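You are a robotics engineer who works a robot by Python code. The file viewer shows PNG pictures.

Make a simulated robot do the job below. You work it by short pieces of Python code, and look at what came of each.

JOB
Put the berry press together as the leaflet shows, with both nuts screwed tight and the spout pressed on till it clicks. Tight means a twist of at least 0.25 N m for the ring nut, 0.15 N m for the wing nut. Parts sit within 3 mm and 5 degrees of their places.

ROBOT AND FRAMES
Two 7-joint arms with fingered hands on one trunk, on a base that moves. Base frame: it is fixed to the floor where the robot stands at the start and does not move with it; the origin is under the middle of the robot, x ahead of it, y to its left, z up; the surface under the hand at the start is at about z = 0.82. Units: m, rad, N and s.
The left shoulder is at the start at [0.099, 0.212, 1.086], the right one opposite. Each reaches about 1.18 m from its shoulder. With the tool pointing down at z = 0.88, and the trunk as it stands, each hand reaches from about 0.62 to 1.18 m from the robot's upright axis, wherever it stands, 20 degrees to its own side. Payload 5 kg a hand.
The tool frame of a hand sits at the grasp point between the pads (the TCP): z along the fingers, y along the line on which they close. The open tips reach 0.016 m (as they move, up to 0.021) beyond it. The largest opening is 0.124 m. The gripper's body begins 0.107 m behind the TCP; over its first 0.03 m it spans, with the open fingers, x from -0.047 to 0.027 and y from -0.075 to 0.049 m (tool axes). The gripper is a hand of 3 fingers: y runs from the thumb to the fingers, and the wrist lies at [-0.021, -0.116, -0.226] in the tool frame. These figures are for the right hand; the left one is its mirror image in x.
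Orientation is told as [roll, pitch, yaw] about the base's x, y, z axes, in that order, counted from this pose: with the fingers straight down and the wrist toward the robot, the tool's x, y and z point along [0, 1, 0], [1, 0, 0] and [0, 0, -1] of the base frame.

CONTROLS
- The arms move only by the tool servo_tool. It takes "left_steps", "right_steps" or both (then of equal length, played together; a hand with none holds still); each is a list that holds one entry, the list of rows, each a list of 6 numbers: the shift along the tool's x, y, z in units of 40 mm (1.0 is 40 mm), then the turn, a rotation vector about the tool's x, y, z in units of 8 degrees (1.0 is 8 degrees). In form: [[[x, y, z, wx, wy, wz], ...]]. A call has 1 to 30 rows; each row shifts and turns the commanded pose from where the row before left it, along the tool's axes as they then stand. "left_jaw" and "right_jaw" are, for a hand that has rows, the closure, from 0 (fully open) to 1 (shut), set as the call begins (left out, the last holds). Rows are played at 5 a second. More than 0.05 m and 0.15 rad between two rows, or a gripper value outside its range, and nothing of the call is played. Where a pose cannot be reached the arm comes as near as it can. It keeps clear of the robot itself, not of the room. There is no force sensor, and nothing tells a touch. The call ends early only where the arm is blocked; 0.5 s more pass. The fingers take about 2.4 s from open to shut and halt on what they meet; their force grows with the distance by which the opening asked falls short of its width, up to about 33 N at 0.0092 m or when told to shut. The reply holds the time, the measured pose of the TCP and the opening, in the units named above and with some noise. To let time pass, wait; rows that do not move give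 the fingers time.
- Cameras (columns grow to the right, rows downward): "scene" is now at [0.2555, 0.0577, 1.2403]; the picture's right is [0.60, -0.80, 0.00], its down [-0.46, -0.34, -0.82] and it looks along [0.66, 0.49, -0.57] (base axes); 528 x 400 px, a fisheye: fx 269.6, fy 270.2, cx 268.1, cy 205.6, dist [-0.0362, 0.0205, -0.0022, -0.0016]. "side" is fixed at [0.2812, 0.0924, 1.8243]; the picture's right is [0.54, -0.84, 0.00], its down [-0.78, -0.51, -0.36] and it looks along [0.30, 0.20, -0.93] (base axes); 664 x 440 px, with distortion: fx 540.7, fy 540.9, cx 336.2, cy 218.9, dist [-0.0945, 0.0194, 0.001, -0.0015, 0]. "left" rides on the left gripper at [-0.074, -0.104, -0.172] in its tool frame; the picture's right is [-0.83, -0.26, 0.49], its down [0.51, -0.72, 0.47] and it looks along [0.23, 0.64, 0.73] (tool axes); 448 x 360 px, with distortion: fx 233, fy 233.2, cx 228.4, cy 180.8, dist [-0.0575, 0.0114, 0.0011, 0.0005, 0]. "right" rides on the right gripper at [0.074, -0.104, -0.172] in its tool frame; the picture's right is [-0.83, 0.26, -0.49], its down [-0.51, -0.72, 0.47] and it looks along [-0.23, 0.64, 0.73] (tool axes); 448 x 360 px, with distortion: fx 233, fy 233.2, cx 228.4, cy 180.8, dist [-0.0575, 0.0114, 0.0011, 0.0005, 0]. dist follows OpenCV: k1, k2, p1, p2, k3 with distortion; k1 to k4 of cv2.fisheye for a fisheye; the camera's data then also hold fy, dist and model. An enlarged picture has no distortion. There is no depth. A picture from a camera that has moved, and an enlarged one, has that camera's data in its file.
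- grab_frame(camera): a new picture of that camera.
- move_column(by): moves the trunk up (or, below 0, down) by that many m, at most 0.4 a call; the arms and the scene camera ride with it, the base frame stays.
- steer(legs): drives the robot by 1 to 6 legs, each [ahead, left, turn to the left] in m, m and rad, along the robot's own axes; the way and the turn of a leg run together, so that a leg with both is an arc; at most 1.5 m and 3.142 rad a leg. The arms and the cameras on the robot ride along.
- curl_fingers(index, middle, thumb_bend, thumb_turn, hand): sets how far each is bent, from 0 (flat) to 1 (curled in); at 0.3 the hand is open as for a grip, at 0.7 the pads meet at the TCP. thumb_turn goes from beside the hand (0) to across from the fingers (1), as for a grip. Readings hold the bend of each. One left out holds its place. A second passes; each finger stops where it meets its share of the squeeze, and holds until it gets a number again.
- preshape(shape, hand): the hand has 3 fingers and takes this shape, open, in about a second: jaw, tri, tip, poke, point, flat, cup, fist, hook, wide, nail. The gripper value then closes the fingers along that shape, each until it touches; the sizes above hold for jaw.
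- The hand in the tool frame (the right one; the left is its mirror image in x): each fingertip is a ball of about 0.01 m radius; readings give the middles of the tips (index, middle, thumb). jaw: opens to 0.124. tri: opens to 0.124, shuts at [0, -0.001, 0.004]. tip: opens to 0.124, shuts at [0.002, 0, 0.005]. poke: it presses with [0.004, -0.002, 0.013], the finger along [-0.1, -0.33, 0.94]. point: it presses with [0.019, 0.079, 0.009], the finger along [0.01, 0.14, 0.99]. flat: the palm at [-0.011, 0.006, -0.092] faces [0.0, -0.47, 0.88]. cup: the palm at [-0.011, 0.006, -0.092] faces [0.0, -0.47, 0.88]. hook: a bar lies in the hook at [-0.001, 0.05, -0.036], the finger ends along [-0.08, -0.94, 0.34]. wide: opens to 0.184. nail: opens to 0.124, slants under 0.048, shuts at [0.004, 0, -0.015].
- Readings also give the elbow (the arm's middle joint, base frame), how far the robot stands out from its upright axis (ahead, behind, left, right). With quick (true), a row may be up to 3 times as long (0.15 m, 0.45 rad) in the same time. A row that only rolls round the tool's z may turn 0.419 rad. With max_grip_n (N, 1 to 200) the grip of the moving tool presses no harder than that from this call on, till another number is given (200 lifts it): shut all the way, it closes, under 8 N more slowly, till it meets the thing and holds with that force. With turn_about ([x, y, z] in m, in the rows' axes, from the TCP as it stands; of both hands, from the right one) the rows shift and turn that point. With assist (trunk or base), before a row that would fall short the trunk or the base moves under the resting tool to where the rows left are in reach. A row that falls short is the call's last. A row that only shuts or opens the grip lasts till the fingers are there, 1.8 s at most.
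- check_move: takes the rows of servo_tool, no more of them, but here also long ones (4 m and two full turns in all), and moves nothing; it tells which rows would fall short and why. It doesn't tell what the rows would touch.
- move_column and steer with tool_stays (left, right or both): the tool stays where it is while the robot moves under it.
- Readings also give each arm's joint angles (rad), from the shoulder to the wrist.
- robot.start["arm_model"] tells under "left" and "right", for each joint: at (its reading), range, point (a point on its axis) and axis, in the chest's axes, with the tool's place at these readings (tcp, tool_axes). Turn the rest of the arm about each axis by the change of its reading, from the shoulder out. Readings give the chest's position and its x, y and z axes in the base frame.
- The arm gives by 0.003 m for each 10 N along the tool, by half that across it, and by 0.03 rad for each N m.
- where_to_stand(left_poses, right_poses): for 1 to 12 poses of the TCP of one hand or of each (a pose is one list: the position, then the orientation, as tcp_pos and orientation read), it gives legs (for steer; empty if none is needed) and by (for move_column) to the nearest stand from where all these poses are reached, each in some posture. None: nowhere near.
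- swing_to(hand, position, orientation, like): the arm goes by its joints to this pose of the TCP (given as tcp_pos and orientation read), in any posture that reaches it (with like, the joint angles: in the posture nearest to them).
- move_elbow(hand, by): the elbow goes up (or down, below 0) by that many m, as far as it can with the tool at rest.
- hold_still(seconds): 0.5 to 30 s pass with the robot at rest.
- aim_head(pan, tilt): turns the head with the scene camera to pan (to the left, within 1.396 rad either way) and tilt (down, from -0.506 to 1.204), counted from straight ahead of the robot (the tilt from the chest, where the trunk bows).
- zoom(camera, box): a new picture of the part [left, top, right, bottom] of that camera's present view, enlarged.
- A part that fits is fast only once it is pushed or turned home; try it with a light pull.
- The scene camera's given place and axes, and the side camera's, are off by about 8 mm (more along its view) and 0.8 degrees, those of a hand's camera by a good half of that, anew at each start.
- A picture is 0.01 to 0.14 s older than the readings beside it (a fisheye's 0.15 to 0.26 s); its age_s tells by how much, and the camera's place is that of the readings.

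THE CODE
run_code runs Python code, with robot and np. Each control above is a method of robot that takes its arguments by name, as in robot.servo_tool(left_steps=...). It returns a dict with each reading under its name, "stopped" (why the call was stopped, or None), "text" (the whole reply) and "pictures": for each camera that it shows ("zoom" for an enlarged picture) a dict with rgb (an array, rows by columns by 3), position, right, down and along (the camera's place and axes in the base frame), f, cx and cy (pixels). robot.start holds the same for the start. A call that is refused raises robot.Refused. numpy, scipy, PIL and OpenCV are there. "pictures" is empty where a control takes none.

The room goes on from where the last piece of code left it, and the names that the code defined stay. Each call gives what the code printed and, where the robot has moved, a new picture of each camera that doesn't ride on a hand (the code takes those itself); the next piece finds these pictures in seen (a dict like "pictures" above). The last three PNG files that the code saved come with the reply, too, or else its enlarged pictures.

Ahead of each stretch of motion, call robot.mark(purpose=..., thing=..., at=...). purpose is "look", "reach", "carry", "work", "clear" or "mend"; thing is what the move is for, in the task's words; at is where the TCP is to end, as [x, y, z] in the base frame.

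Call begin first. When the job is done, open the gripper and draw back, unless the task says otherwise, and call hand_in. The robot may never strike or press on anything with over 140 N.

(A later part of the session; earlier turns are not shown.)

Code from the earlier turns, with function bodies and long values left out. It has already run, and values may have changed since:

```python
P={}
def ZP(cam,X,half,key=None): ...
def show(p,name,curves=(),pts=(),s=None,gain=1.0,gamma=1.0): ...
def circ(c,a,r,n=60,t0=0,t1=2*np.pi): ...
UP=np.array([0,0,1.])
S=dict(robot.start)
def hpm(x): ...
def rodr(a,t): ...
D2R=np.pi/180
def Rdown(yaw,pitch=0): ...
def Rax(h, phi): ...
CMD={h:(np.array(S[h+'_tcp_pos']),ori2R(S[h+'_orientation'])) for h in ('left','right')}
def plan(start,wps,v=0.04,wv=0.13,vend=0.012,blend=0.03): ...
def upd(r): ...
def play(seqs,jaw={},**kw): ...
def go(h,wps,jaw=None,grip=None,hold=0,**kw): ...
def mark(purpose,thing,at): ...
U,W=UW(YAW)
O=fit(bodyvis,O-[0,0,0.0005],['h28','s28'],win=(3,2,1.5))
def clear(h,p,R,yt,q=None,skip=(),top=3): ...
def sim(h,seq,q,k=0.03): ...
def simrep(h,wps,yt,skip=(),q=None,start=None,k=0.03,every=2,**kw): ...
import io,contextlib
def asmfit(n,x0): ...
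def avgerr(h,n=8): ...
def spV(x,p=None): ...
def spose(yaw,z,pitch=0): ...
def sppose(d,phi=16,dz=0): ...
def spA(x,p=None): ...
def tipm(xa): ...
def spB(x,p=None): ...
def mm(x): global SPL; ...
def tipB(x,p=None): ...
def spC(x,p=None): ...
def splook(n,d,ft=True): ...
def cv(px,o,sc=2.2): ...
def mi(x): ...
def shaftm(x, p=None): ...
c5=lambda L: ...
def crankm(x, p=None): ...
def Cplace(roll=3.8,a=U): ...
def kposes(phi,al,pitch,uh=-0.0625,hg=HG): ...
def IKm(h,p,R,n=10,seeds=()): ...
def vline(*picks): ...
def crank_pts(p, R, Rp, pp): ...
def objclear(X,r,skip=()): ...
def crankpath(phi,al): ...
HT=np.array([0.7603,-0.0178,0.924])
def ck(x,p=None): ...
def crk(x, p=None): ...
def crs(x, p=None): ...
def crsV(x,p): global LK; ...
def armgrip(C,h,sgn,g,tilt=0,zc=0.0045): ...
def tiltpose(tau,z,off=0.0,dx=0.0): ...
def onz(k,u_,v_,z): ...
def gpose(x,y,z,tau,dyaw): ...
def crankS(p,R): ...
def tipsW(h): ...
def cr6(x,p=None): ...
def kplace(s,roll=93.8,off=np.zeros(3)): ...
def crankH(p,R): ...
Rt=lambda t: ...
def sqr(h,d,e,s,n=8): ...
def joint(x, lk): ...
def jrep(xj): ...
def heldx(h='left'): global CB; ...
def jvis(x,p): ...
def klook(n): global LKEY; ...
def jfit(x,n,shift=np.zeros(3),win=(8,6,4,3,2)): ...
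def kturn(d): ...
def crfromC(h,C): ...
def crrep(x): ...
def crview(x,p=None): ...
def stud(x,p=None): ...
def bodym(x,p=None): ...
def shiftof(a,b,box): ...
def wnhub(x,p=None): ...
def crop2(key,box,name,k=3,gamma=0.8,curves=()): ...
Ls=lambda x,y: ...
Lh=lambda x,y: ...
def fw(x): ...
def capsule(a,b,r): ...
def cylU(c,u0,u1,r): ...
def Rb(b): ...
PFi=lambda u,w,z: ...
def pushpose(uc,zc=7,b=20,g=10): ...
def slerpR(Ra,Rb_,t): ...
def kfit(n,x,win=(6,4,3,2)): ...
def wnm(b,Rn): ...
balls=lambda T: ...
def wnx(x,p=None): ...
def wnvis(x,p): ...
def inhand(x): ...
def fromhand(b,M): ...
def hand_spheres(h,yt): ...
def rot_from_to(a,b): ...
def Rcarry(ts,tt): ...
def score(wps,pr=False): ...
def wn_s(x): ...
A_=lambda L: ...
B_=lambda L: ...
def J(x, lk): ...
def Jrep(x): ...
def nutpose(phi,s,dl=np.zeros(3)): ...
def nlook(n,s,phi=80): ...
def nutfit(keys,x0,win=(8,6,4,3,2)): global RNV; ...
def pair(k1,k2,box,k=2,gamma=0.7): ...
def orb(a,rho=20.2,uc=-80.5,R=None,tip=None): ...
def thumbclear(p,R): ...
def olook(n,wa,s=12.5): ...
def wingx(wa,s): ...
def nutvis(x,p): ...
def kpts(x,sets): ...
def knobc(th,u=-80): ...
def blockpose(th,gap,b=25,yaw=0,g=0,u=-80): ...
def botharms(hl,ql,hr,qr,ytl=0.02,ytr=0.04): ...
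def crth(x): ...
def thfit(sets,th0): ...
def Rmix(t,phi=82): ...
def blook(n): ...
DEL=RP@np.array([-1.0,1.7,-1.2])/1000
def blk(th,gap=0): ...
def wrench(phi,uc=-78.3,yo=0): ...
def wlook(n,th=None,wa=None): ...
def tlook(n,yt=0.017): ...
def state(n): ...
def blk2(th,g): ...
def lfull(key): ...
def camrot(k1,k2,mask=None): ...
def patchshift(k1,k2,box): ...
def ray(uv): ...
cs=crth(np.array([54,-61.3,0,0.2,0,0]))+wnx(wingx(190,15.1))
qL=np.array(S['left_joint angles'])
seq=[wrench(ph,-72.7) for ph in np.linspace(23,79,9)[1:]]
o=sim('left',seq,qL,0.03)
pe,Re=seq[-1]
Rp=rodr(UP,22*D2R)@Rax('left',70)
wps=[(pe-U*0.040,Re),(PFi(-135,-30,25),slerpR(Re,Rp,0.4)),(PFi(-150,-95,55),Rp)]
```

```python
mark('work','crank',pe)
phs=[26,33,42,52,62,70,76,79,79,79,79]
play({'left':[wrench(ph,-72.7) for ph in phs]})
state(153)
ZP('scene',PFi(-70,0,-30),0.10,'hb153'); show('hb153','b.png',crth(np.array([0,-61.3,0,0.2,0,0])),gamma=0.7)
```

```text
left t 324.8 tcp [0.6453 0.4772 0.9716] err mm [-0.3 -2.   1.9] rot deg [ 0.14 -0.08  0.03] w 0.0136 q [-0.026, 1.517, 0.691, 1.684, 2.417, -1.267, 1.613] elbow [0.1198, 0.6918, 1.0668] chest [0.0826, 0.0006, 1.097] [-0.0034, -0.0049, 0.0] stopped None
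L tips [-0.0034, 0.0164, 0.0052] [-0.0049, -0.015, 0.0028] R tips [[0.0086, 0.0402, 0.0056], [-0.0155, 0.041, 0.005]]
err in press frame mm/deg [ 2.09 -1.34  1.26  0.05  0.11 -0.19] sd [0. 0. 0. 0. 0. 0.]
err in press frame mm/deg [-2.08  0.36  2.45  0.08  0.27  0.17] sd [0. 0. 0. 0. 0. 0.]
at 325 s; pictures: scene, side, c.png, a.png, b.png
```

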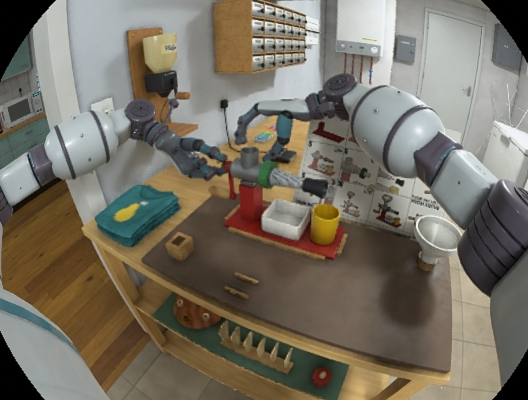

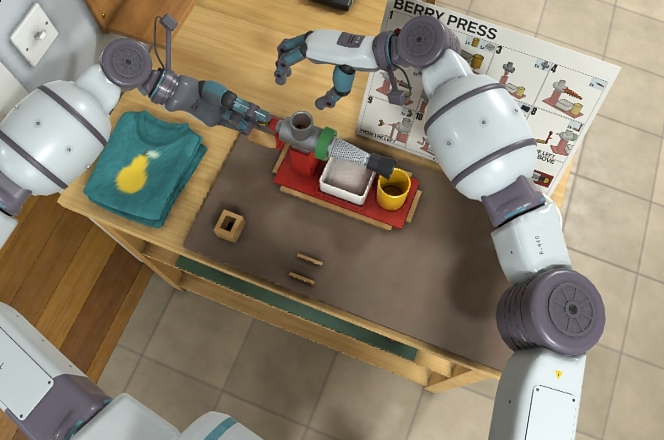

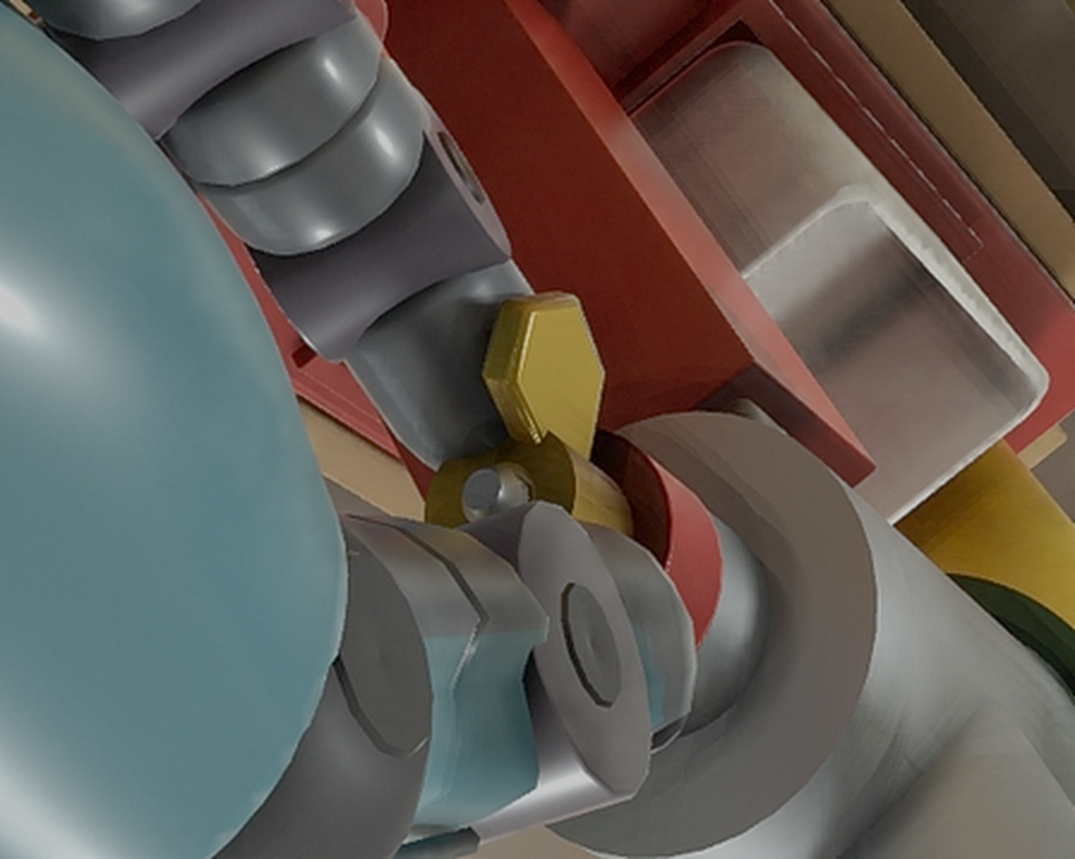

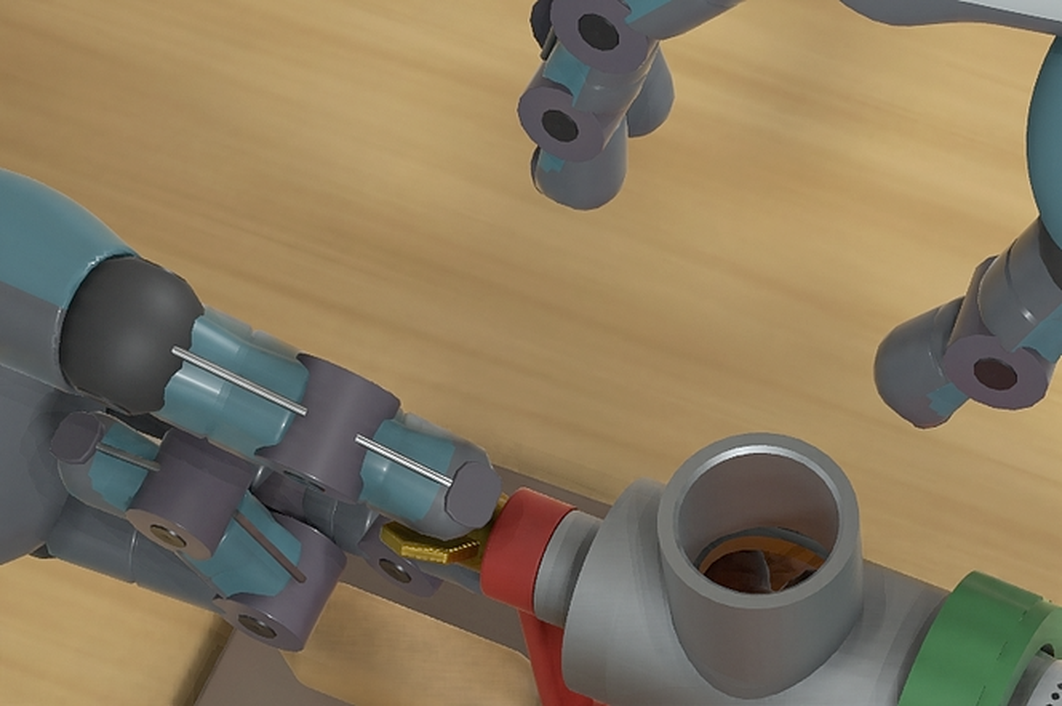

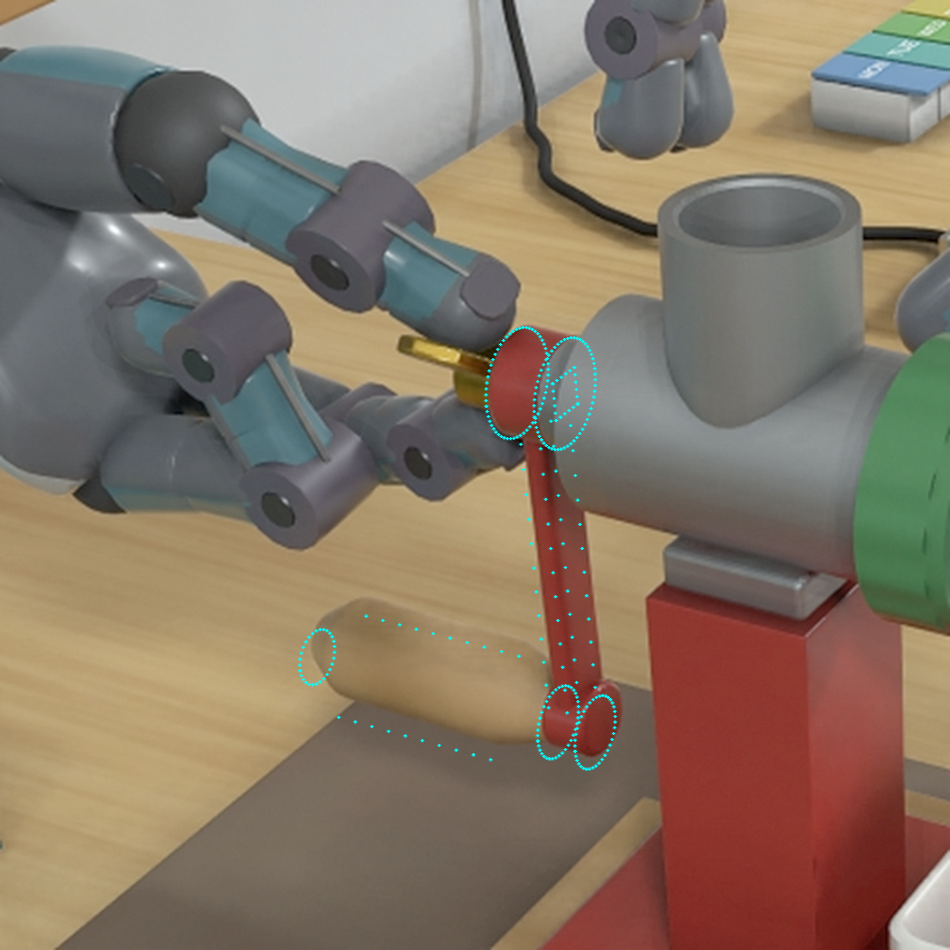

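```python
mark('clear','wing nut',wps[-1][0])
sq=[CMD['left']]*3+plan(CMD['left'],wps,blend=0.02); sq+=[sq[-1]]*2
play({'left':sq},{'left':0.68})
ZP('scene',PFi(-60,0,-20),0.10,'hb154'); ZP('side',PFi(-50,0,0),0.06,'sb154'); ZP('left',PFi(-50,0,0),0.08,'l154')
show('sb154','a.png',gamma=0.8); show('hb154','b.png',gamma=0.7); show('l154','c.png',gamma=0.7)
```

```text
left t 328.5 tcp [0.5417 0.5355 1.025 ] err mm [1.9 1.4 2.3] rot deg [0.07 0.06 0.03] w 0.0401 q [-0.04, 1.056, 1.141, 2.019, 1.983, -1.335, 2.037] elbow [-0.0208, 0.6434, 0.9149] chest [0.0819, 0.0004, 1.0986] [-0.0034, -0.0049, 0.0] stopped None
at 329 s; pictures: scene, side, a.png, b.png, c.png
```

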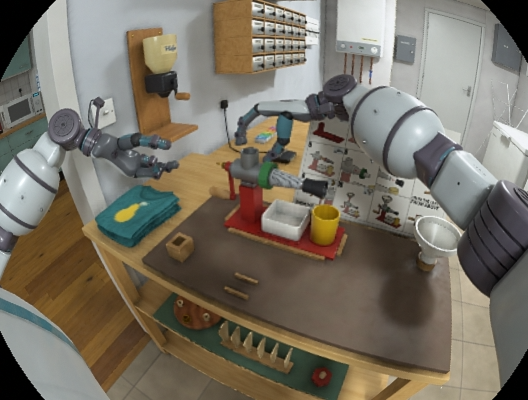

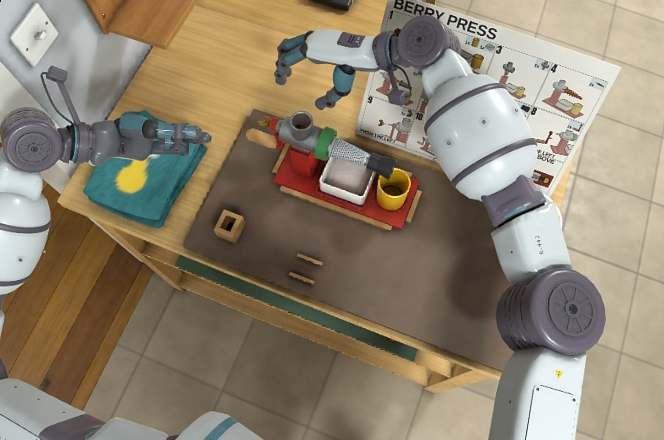

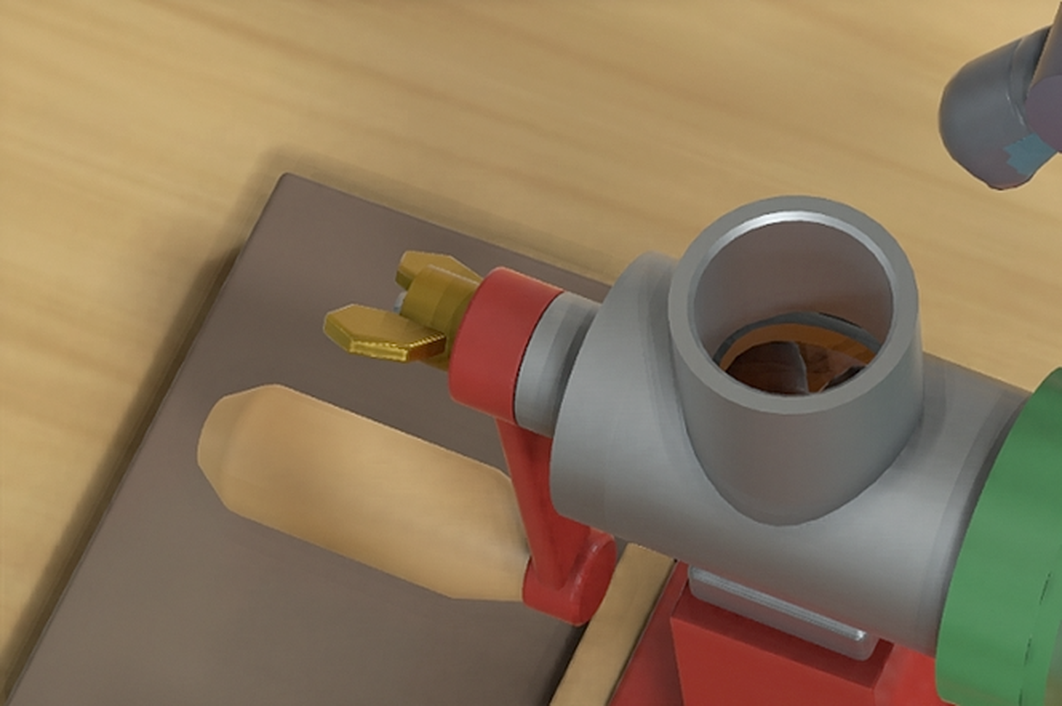

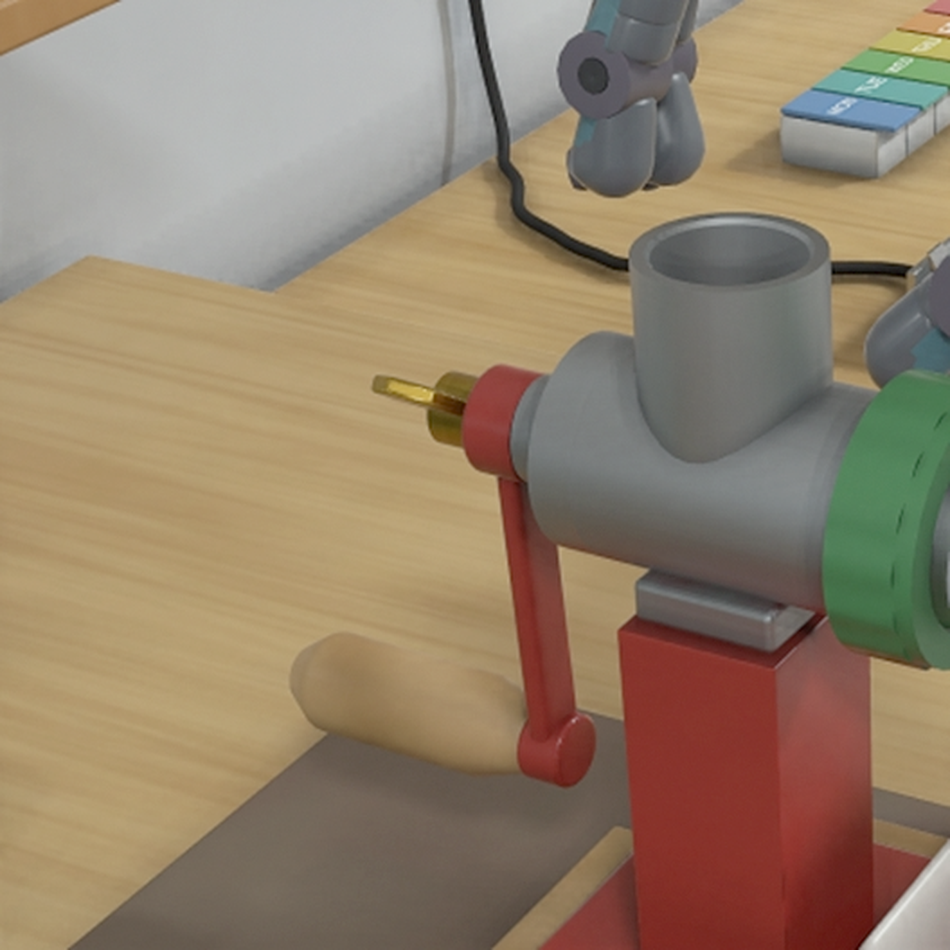

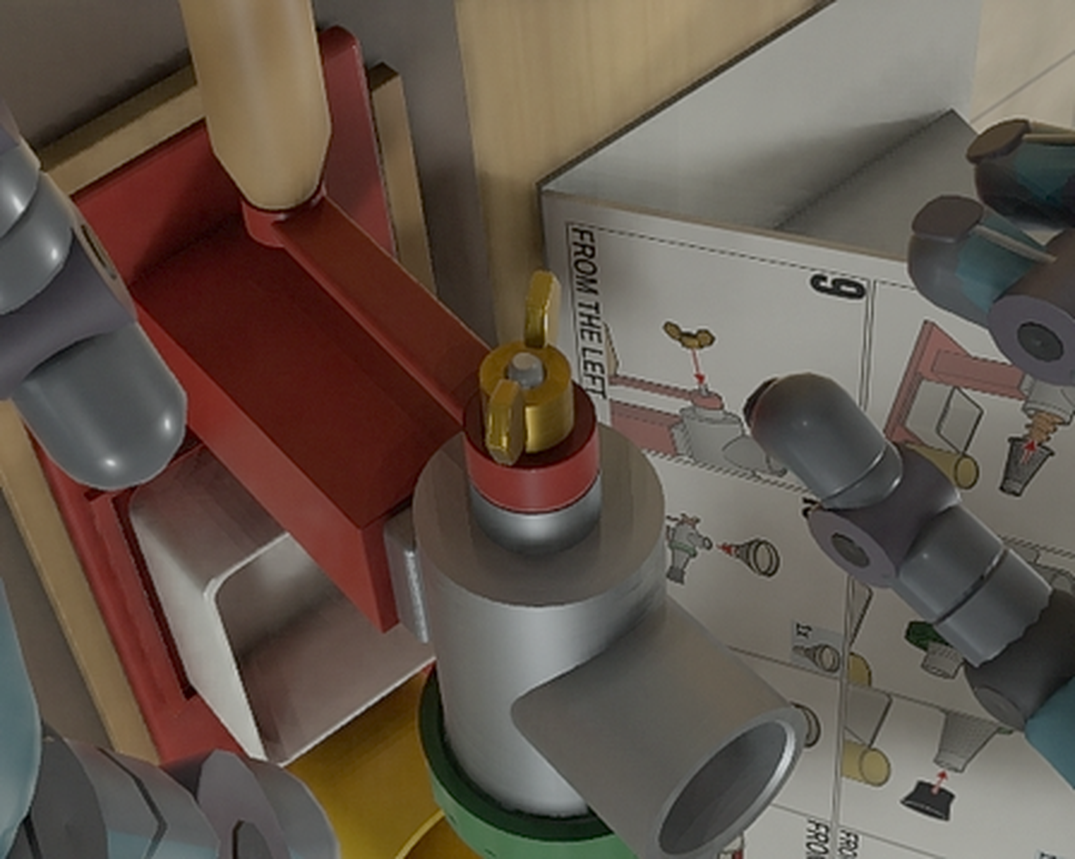

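```python
p0,R0r=CMD['right']
for yw in (50,60):
    Rh=Rdown(yw*D2R,0)
    wps=[(p0+UP*0.07+W*0.005+U*0.02,R0r),(np.array([0.73,0.30,1.11]),slerpR(R0r,Rh,0.3)),(np.array([0.74,0.10,1.09]),slerpR(R0r,Rh,0.8)),(np.r_[HT[:2],1.00],Rh)]
    print('yaw',yw); q=simrep('right',wps,0.05,every=2); print(q)
    NK=O+UP*0.0502
    wp2=[(np.r_[HT[:2],0.92],Rh),(np.r_[HT[:2],1.02],Rh),(np.array([0.70,0.2,1.14]),Rh),(np.r_[NK[:2],1.14],Rh),(np.r_[NK[:2],1.09],Rh)]
    q=simrep('right',wp2,0.075,skip=('hopper',),q=q,start=wps[-1],every=3); print(q)
```

```text
yaw 50
0 [-25.6  79.1  39.3] e0.000 m0.21 elb [ 0.56 -0.09  1.09] [(39, 'barrel', 'thumb3'), (43, 'neck', 'thumb3')]
2 [12.3 76.1 98.5] e0.000 m0.30 elb [ 0.57 -0.13  1.13] [(61, 'neck', 'thumb3'), (67, 'barrel', 'thumb3')]
4 [ 81.4  57.2 127.8] e0.000 m0.49 elb [ 0.57 -0.22  1.17] [(85, 'spoutf', 'thumb3'), (93, 'neck', 'idx2')]
6 [155.4  42.3 138.3] e0.000 m0.52 elb [ 0.55 -0.3   1.21] [(96, 'spoutf', 'thumb3'), (115, 'screen', 'thumb3')]
8 [231.6  31.7 130.6] e0.000 m0.44 elb [ 0.53 -0.36  1.24] [(114, 'spoutf', 'idx2'), (129, 'screen', 'idx2')]
10 [307.5  21.5 120.3] e0.000 m0.35 elb [ 0.5  -0.41  1.26] [(131, 'spoutf', 'idx2'), (147, 'hopper', 'thumb3')]
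12 [372.1  19.1  78.5] e0.000 m0.35 elb [ 0.48 -0.46  1.26] [(104, 'hopper', 'thumb3'), (145, 'leaflet', 'mid1')]
14 [420.5  18.2  42.1] e0.000 m0.36 elb [ 0.46 -0.48  1.24] [(68, 'hopper', 'thumb3'), (125, 'leaflet', 'mid1')]
15 [433.5  17.9  32.3] e0.000 m0.37 elb [ 0.46 -0.49  1.24] [(59, 'hopper', 'thumb3'), (119, 'leaflet', 'mid1')]
[ 2.5953  0.6939 -1.8116  1.8073  1.7204 -0.8912  0.253 ]
0 [433.5  17.9  10.4] e0.000 m0.40 elb [ 0.46 -0.49  1.23] [(96, 'leaflet', 'mid2'), (132, 'mat', 'thumb3')]
3 [431.   17.7  38.8] e0.000 m0.39 elb [ 0.46 -0.49  1.23] [(110, 'leaflet', 'mid2'), (160, 'mat', 'thumb3')]
6 [336.7  10.1 103.9] e0.000 m0.32 elb [ 0.49 -0.43  1.27] [(136, 'spoutf', 'idx2'), (150, 'leaflet', 'mid2')]
9 [233.3   1.7 158.9] e0.000 m0.27 elb [ 0.5  -0.34  1.31] [(133, 'spoutf', 'idx2'), (146, 'screen', 'idx2')]
12 [118.1  -0.2 172.3] e0.000 m0.26 elb [ 0.52 -0.24  1.33] [(123, 'neck', 'idx2'), (143, 'barrel', 'idx2')]
15 [  6.6  -0.  163.4] e0.000 m0.27 elb [ 0.51 -0.14  1.32] [(110, 'neck', 'idx2'), (134, 'barrel', 'idx2')]
17 [  0.    0.  122.3] e0.000 m0.31 elb [ 0.52 -0.13  1.3 ] [(76, 'neck', 'thumb3'), (96, 'barrel', 'thumb3')]
[ 2.6547 -0.0899 -1.6231  1.3821  1.6417 -1.0435  0.6951]
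yaw 60
0 [-25.6  79.1  39.3] e0.000 m0.21 elb [ 0.56 -0.09  1.09] [(39, 'barrel', 'thumb3'), (43, 'neck', 'thumb3')]
2 [12.3 76.1 98.5] e0.000 m0.30 elb [ 0.57 -0.13  1.13] [(61, 'neck', 'thumb3'), (67, 'barrel', 'thumb3')]
4 [ 81.4  57.2 127.8] e0.000 m0.48 elb [ 0.57 -0.21  1.17] [(86, 'spoutf', 'thumb3'), (92, 'neck', 'idx2')]
6 [155.4  42.3 138.3] e0.000 m0.55 elb [ 0.56 -0.29  1.2 ] [(97, 'spoutf', 'thumb3'), (116, 'screen', 'thumb3')]
8 [231.6  31.7 130.6] e0.000 m0.48 elb [ 0.54 -0.36  1.22] [(112, 'spoutf', 'idx2'), (127, 'screen', 'idx2')]
10 [307.5  21.5 120.3] e0.000 m0.42 elb [ 0.51 -0.41  1.24] [(128, 'spoutf', 'idx2'), (146, 'hopper', 'thumb3')]
12 [372.1  19.1  78.5] e0.000 m0.43 elb [ 0.49 -0.46  1.23] [(104, 'hopper', 'thumb3'), (150, 'leaflet', 'mid1')]
14 [420.5  18.2  42.1] e0.000 m0.45 elb [ 0.47 -0.48  1.21] [(68, 'hopper', 'thumb3'), (130, 'leaflet', 'mid1')]
15 [433.5  17.9  32.3] e0.000 m0.46 elb [ 0.47 -0.49  1.21] [(59, 'hopper', 'thumb3'), (124, 'leaflet', 'mid1')]
[ 2.5115  0.6993 -1.7126  1.7567  1.8224 -0.9436 -0.0057]
0 [433.5  17.9  10.4] e0.000 m0.48 elb [ 0.47 -0.49  1.2 ] [(102, 'leaflet', 'mid2'), (132, 'mat', 'thumb3')]
3 [431.   17.7  38.8] e0.000 m0.46 elb [ 0.47 -0.49  1.21] [(116, 'leaflet', 'mid2'), (160, 'mat', 'thumb3')]
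6 [336.7  10.1 103.9] e0.000 m0.39 elb [ 0.5  -0.43  1.25] [(127, 'spoutf', 'idx2'), (156, 'leaflet', 'mid2')]
9 [233.3   1.7 158.9] e0.000 m0.33 elb [ 0.51 -0.35  1.29] [(130, 'spoutf', 'idx2'), (142, 'screen', 'idx2')]
12 [118.1  -0.2 172.3] e0.000 m0.31 elb [ 0.53 -0.25  1.31] [(117, 'neck', 'idx2'), (139, 'barrel', 'idx2')]
15 [  6.6  -0.  163.4] e0.000 m0.31 elb [ 0.52 -0.14  1.3 ] [(109, 'neck', 'idx2'), (132, 'barrel', 'idx2')]
17 [  0.    0.  122.3] e0.000 m0.32 elb [ 0.53 -0.14  1.28] [(76, 'neck', 'thumb3'), (93, 'barrel', 'thumb3')]
[ 2.6122 -0.0778 -1.5888  1.3556  1.7149 -1.0184  0.4635]
at 329 s; pictures: none, as the robot has not moved
```

```python
Rh=Rdown(62*D2R,0)
wps=[(p0+UP*0.07+W*0.005+U*0.02,R0r),(np.array([0.73,0.30,1.10]),slerpR(R0r,Rh,0.3)),(np.array([0.745,0.09,1.06]),slerpR(R0r,Rh,0.8)),(np.r_[HT[:2],0.975],Rh)]
q=simrep('right',wps,0.072,every=2)
mark('reach','hopper',np.r_[HT[:2],0.921])
go('right',wps,jaw=0,hold=1)
r=upd(robot.preshape(shape='wide',hand='right')); print(S['right_fingertips'],S['right_gripper_width'],S['right_bend'])
ZP('scene',HT,0.13,'hh155'); ZP('side',HT,0.11,'hs155'); ZP('right',HT,0.11,'r155')
cs=hpm(np.r_[HT,0.058,0.014])
show('hh155','a.png',cs); show('hs155','b.png',cs); show('r155','c.png',cs)
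```

```text
0 [-25.7  79.1  39.2] e0.000 m0.21 elb [ 0.56 -0.09  1.09] [(35, 'barrel', 'thumb3'), (36, 'screen', 'thumb3')]
2 [13.1 75.9 96.9] e0.000 m0.30 elb [ 0.57 -0.13  1.13] [(63, 'barrel', 'thumb3'), (64, 'screen', 'thumb3')]
4 [ 83.6  56.6 121.3] e0.000 m0.48 elb [ 0.57 -0.22  1.16] [(71, 'spoutf', 'thumb3'), (80, 'screen', 'thumb3')]
6 [158.1  42.9 124.2] e0.000 m0.57 elb [ 0.56 -0.29  1.19] [(87, 'spoutf', 'thumb3'), (112, 'neck', 'idx2')]
8 [233.4  34.  109.8] e0.000 m0.52 elb [ 0.54 -0.36  1.21] [(100, 'spoutf', 'idx2'), (111, 'screen', 'idx2')]
10 [308.4  25.2  94.6] e0.000 m0.47 elb [ 0.51 -0.41  1.22] [(104, 'spoutf', 'idx2'), (116, 'hopper', 'thumb3')]
12 [373.3  20.8  54.4] e0.000 m0.47 elb [ 0.49 -0.46  1.21] [(78, 'hopper', 'thumb3'), (129, 'leaflet', 'mid2')]
14 [420.8  18.6  17.3] e0.000 m0.49 elb [ 0.48 -0.49  1.2 ] [(44, 'hopper', 'thumb3'), (109, 'leaflet', 'mid2')]
15 [433.5  17.9   7.3] e0.000 m0.49 elb [ 0.47 -0.49  1.19] [(36, 'hopper', 'thumb3'), (103, 'leaflet', 'mid2')]
right t 332.3 tcp [ 0.7604 -0.0166  0.9781] err mm [0.1 1.2 3.1] rot deg [ 0.05 -0.03  0.11] w 0.1221 q [2.564, 0.689, -1.817, 1.759, 1.89, -0.866, -0.077] elbow [0.4666, -0.4874, 1.2167] chest [0.0809, 0.0003, 1.1001] [-0.0034, -0.0049, 0.0] stopped None
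[[0.0085, 0.1016, -0.0184], [-0.0144, 0.1015, -0.0183], [0.0012, -0.1031, -0.0191]] 0.1831 [0.15, 0.17, 0.0, 1.0]
at 333 s; pictures: scene, side, a.png, b.png, c.png
```

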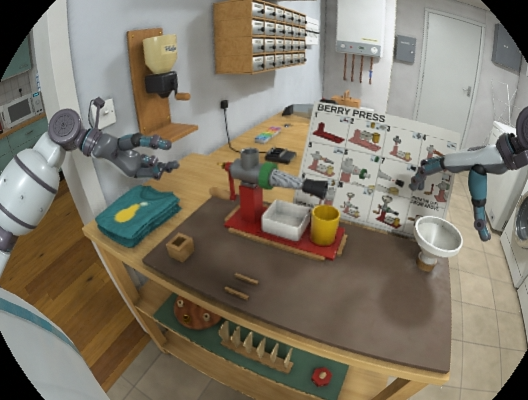

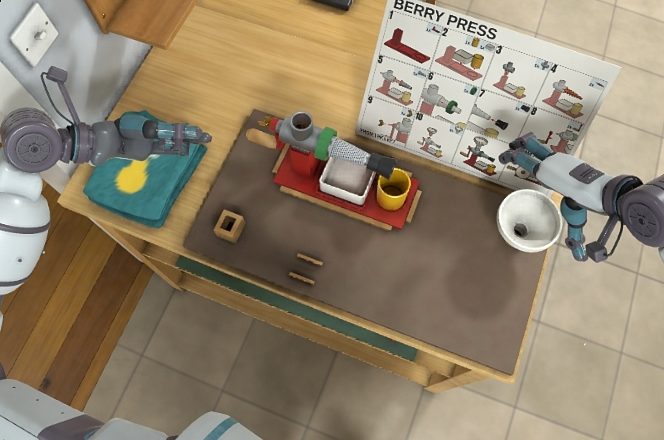

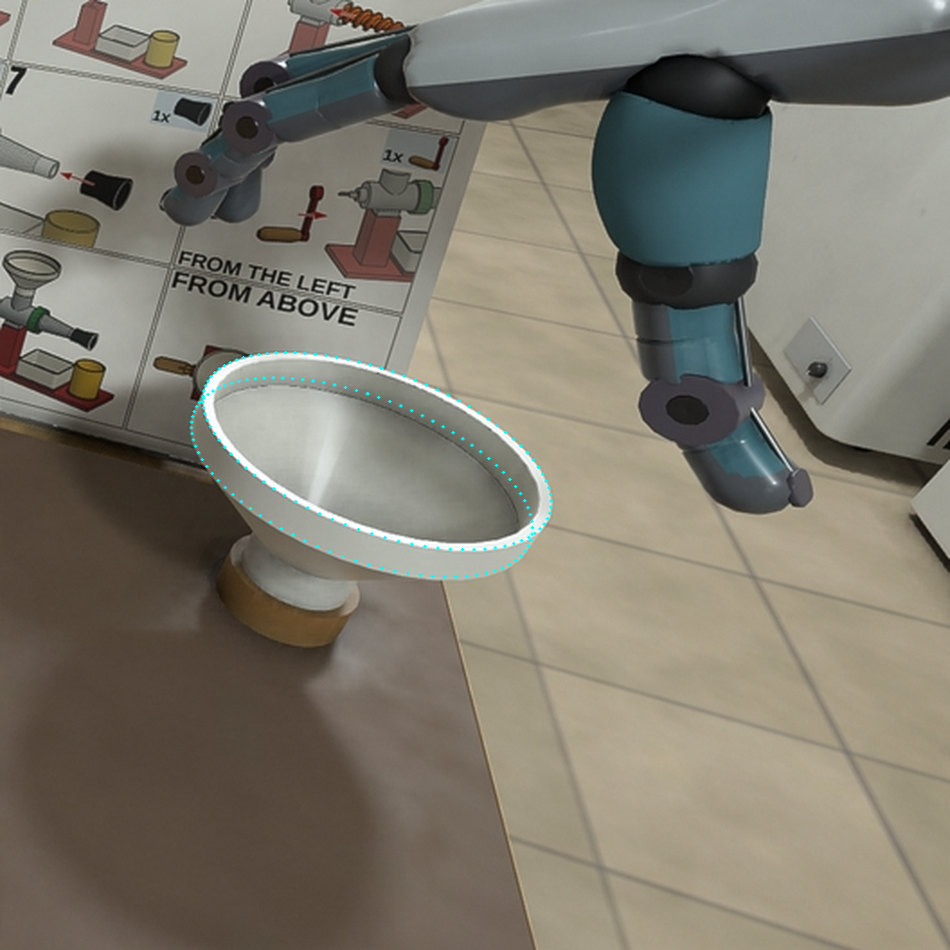

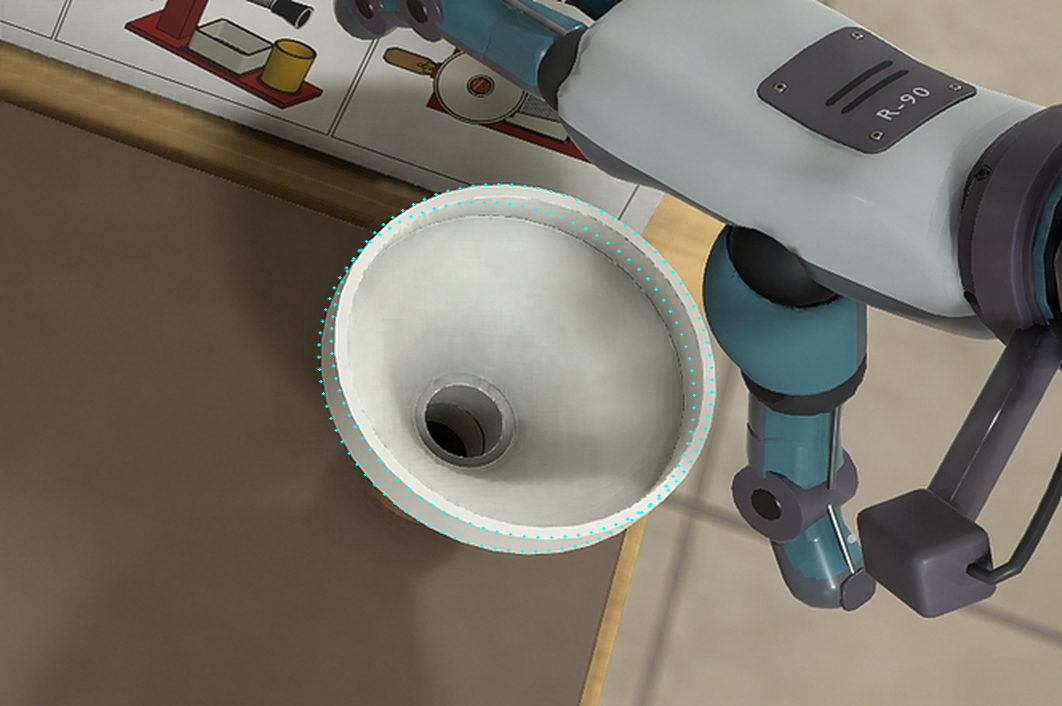

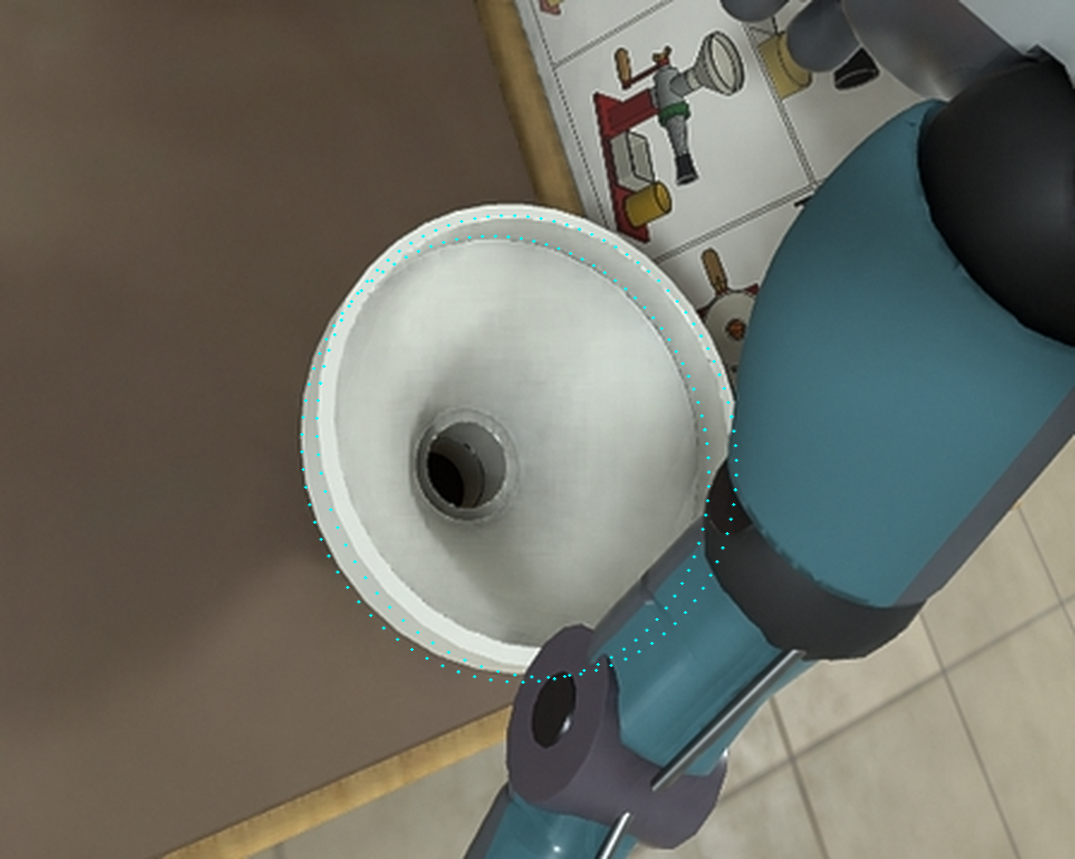

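```python
for k,cam,box in[('lfA','scene',[325,180,415,235]),('lfB','side',[405,105,515,185])]:
    z=robot.zoom(camera=cam,box=box)['pictures']['zoom']; z['cam']=cam; P[k]=z
show('lfA','a.png'); show('lfB','b.png')
ZP('scene',HT-UP*0.06,0.05,'hh155z'); show('hh155z','c.png',[circ(np.r_[HT[:2],z],UP,r,60) for z,r in[(0.832,0.0235),(0.848,0.0235),(0.848,0.02),(0.864,0.02)]],gamma=0.8)
print(DEL)
```

```text
[ 0.0015  0.0013 -0.0012]
at 333 s; pictures: a.png, b.png, c.png
```

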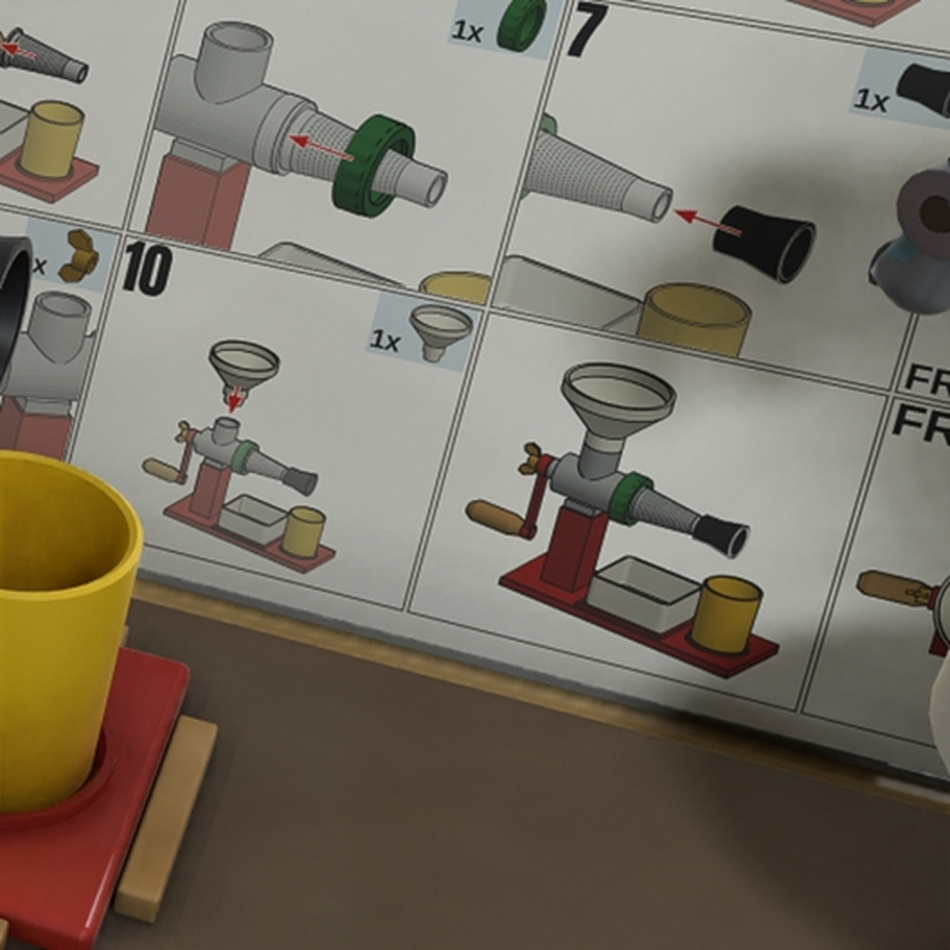

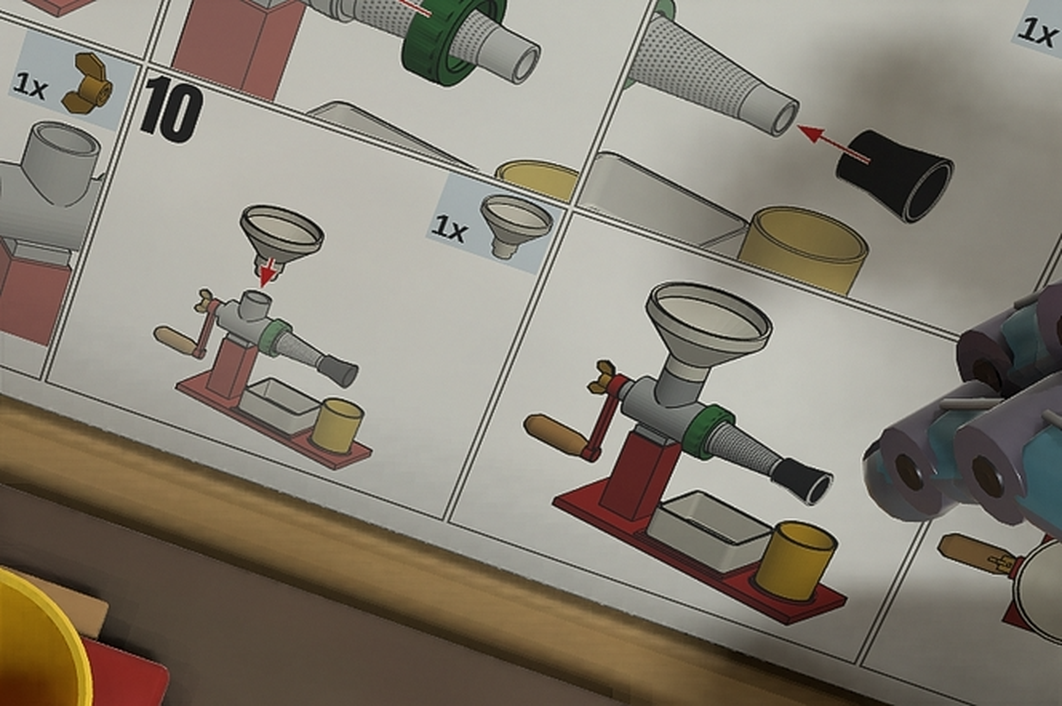

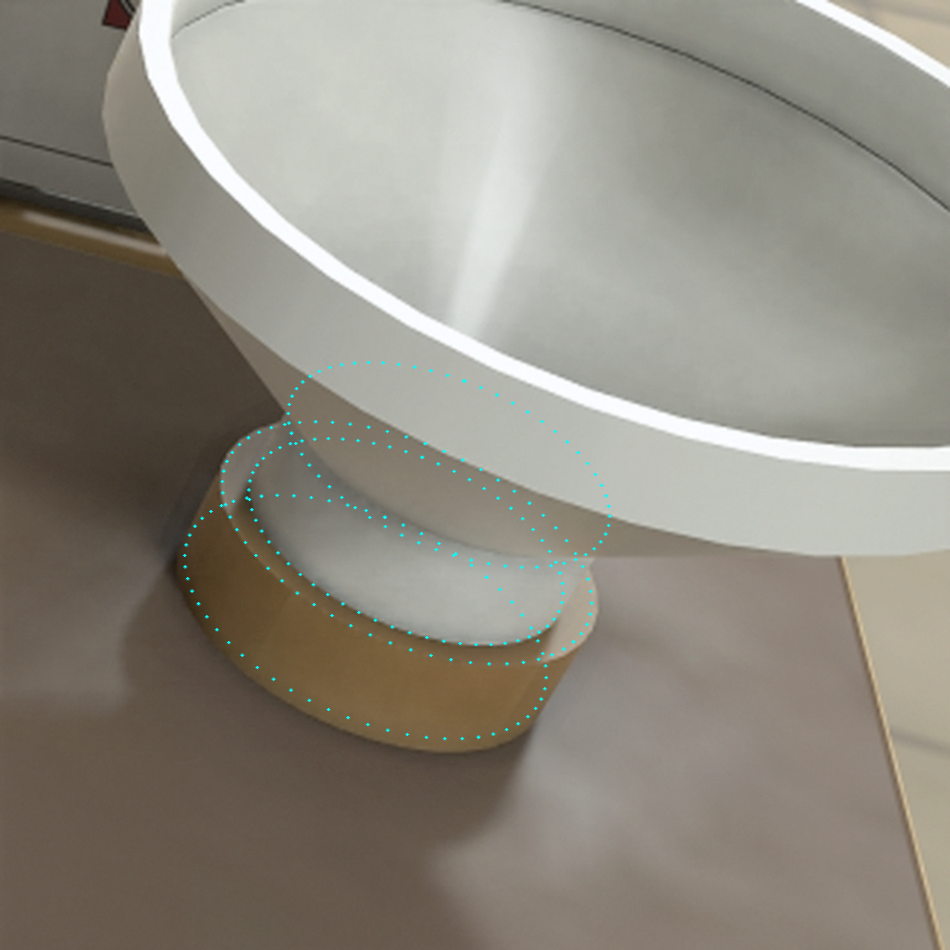

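```python
with contextlib.redirect_stdout(io.StringIO()): pass
ZP('scene',HT+UP*0.03,0.14,'hh156'); ZP('side',HT+UP*0.05,0.13,'hs156')
pC,RC=CMD['right']; T=[pC+RC@np.array(t) for t in S['right_fingertips']]
avgerr('right',1)
show('hh156','a.png',balls(T)+hpm(np.r_[HT,0.058,0.015])); show('hs156','b.png',balls(T)+hpm(np.r_[HT,0.058,0.015]))
```

```text
err in press frame mm/deg [-1.76  1.37  3.7   0.03  0.23  0.21] sd [0. 0. 0. 0. 0. 0.]
at 333 s; pictures: a.png, b.png
```

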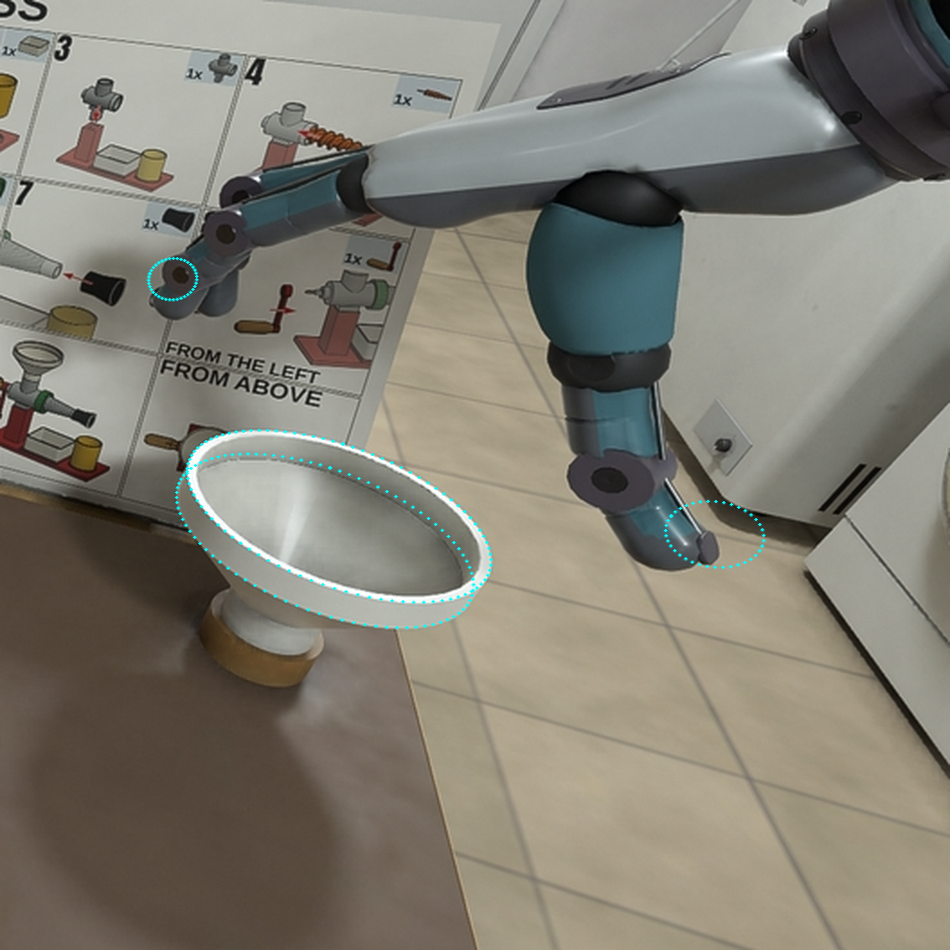

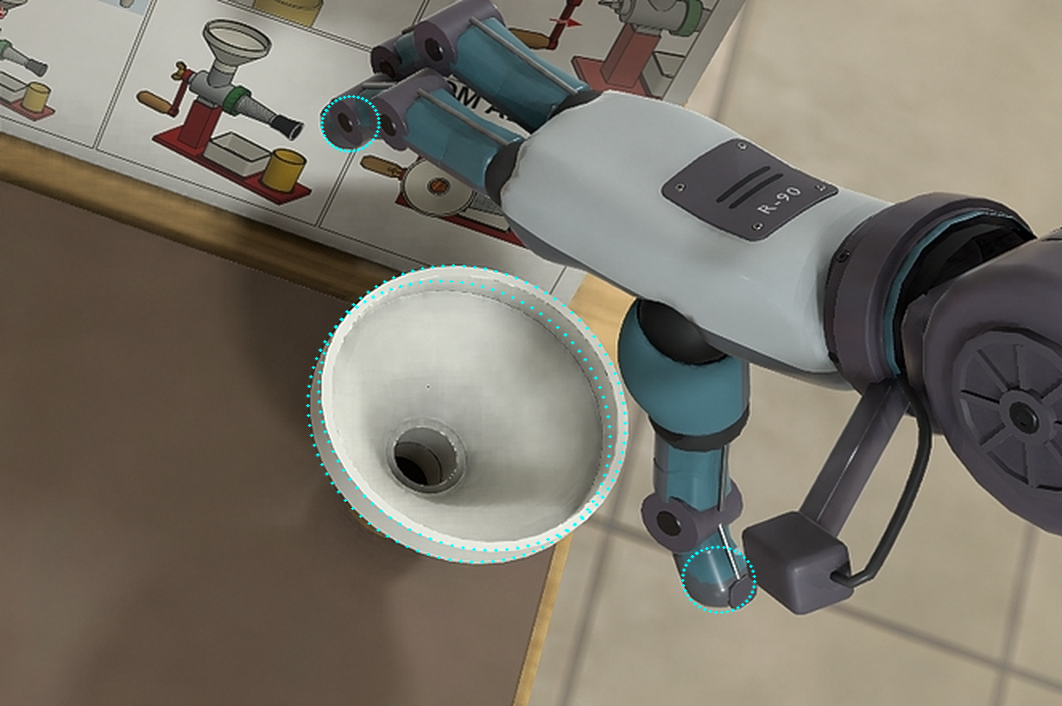

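```python
pg=np.r_[HT[:2],0.9195]-Rh@np.array([-0.003,0.001,0])-np.array([0.0005,0.001,0])
print(clear('right',pg,Rh,0.082,np.array(S['right_joint angles']),top=3))
go('right',[(pg,Rh)],jaw=0.23,hold=3,v=0.03)
print(S['right_fingertips'],S['right_gripper_width'])
ZP('scene',HT,0.11,'hh157'); ZP('side',HT,0.10,'hs157'); ZP('right',HT,0.10,'r157')
pC,RC=CMD['right']; T=[pC+RC@np.array(t) for t in S['right_fingertips']]
cs=balls(T)+hpm(np.r_[HT,0.058,0.015])
show('hh157','a.png',cs); show('hs157','b.png',cs); show('r157','c.png',cs)
```

```text
[(-2, 'hopper', 'idx1'), (73, 'leaflet', 'mid2'), (74, 'mat', 'thumb3')]
right t 334.7 tcp [ 0.7587 -0.0158  0.923 ] err mm [2.  2.5 3.5] rot deg [-0.    0.    0.11] w 0.142 q [2.513, 0.693, -1.855, 1.789, 1.82, -0.796, -0.054] elbow [0.475, -0.4897, 1.196] chest [0.0822, -0.0002, 1.0999] [-0.0034, -0.0049, 0.0] stopped None
[[0.0093, 0.0786, -0.0008], [-0.0153, 0.08, -0.0002], [0.0001, -0.0823, -0.0025]] 0.142
at 335 s; pictures: scene, side, a.png, b.png, c.png
```

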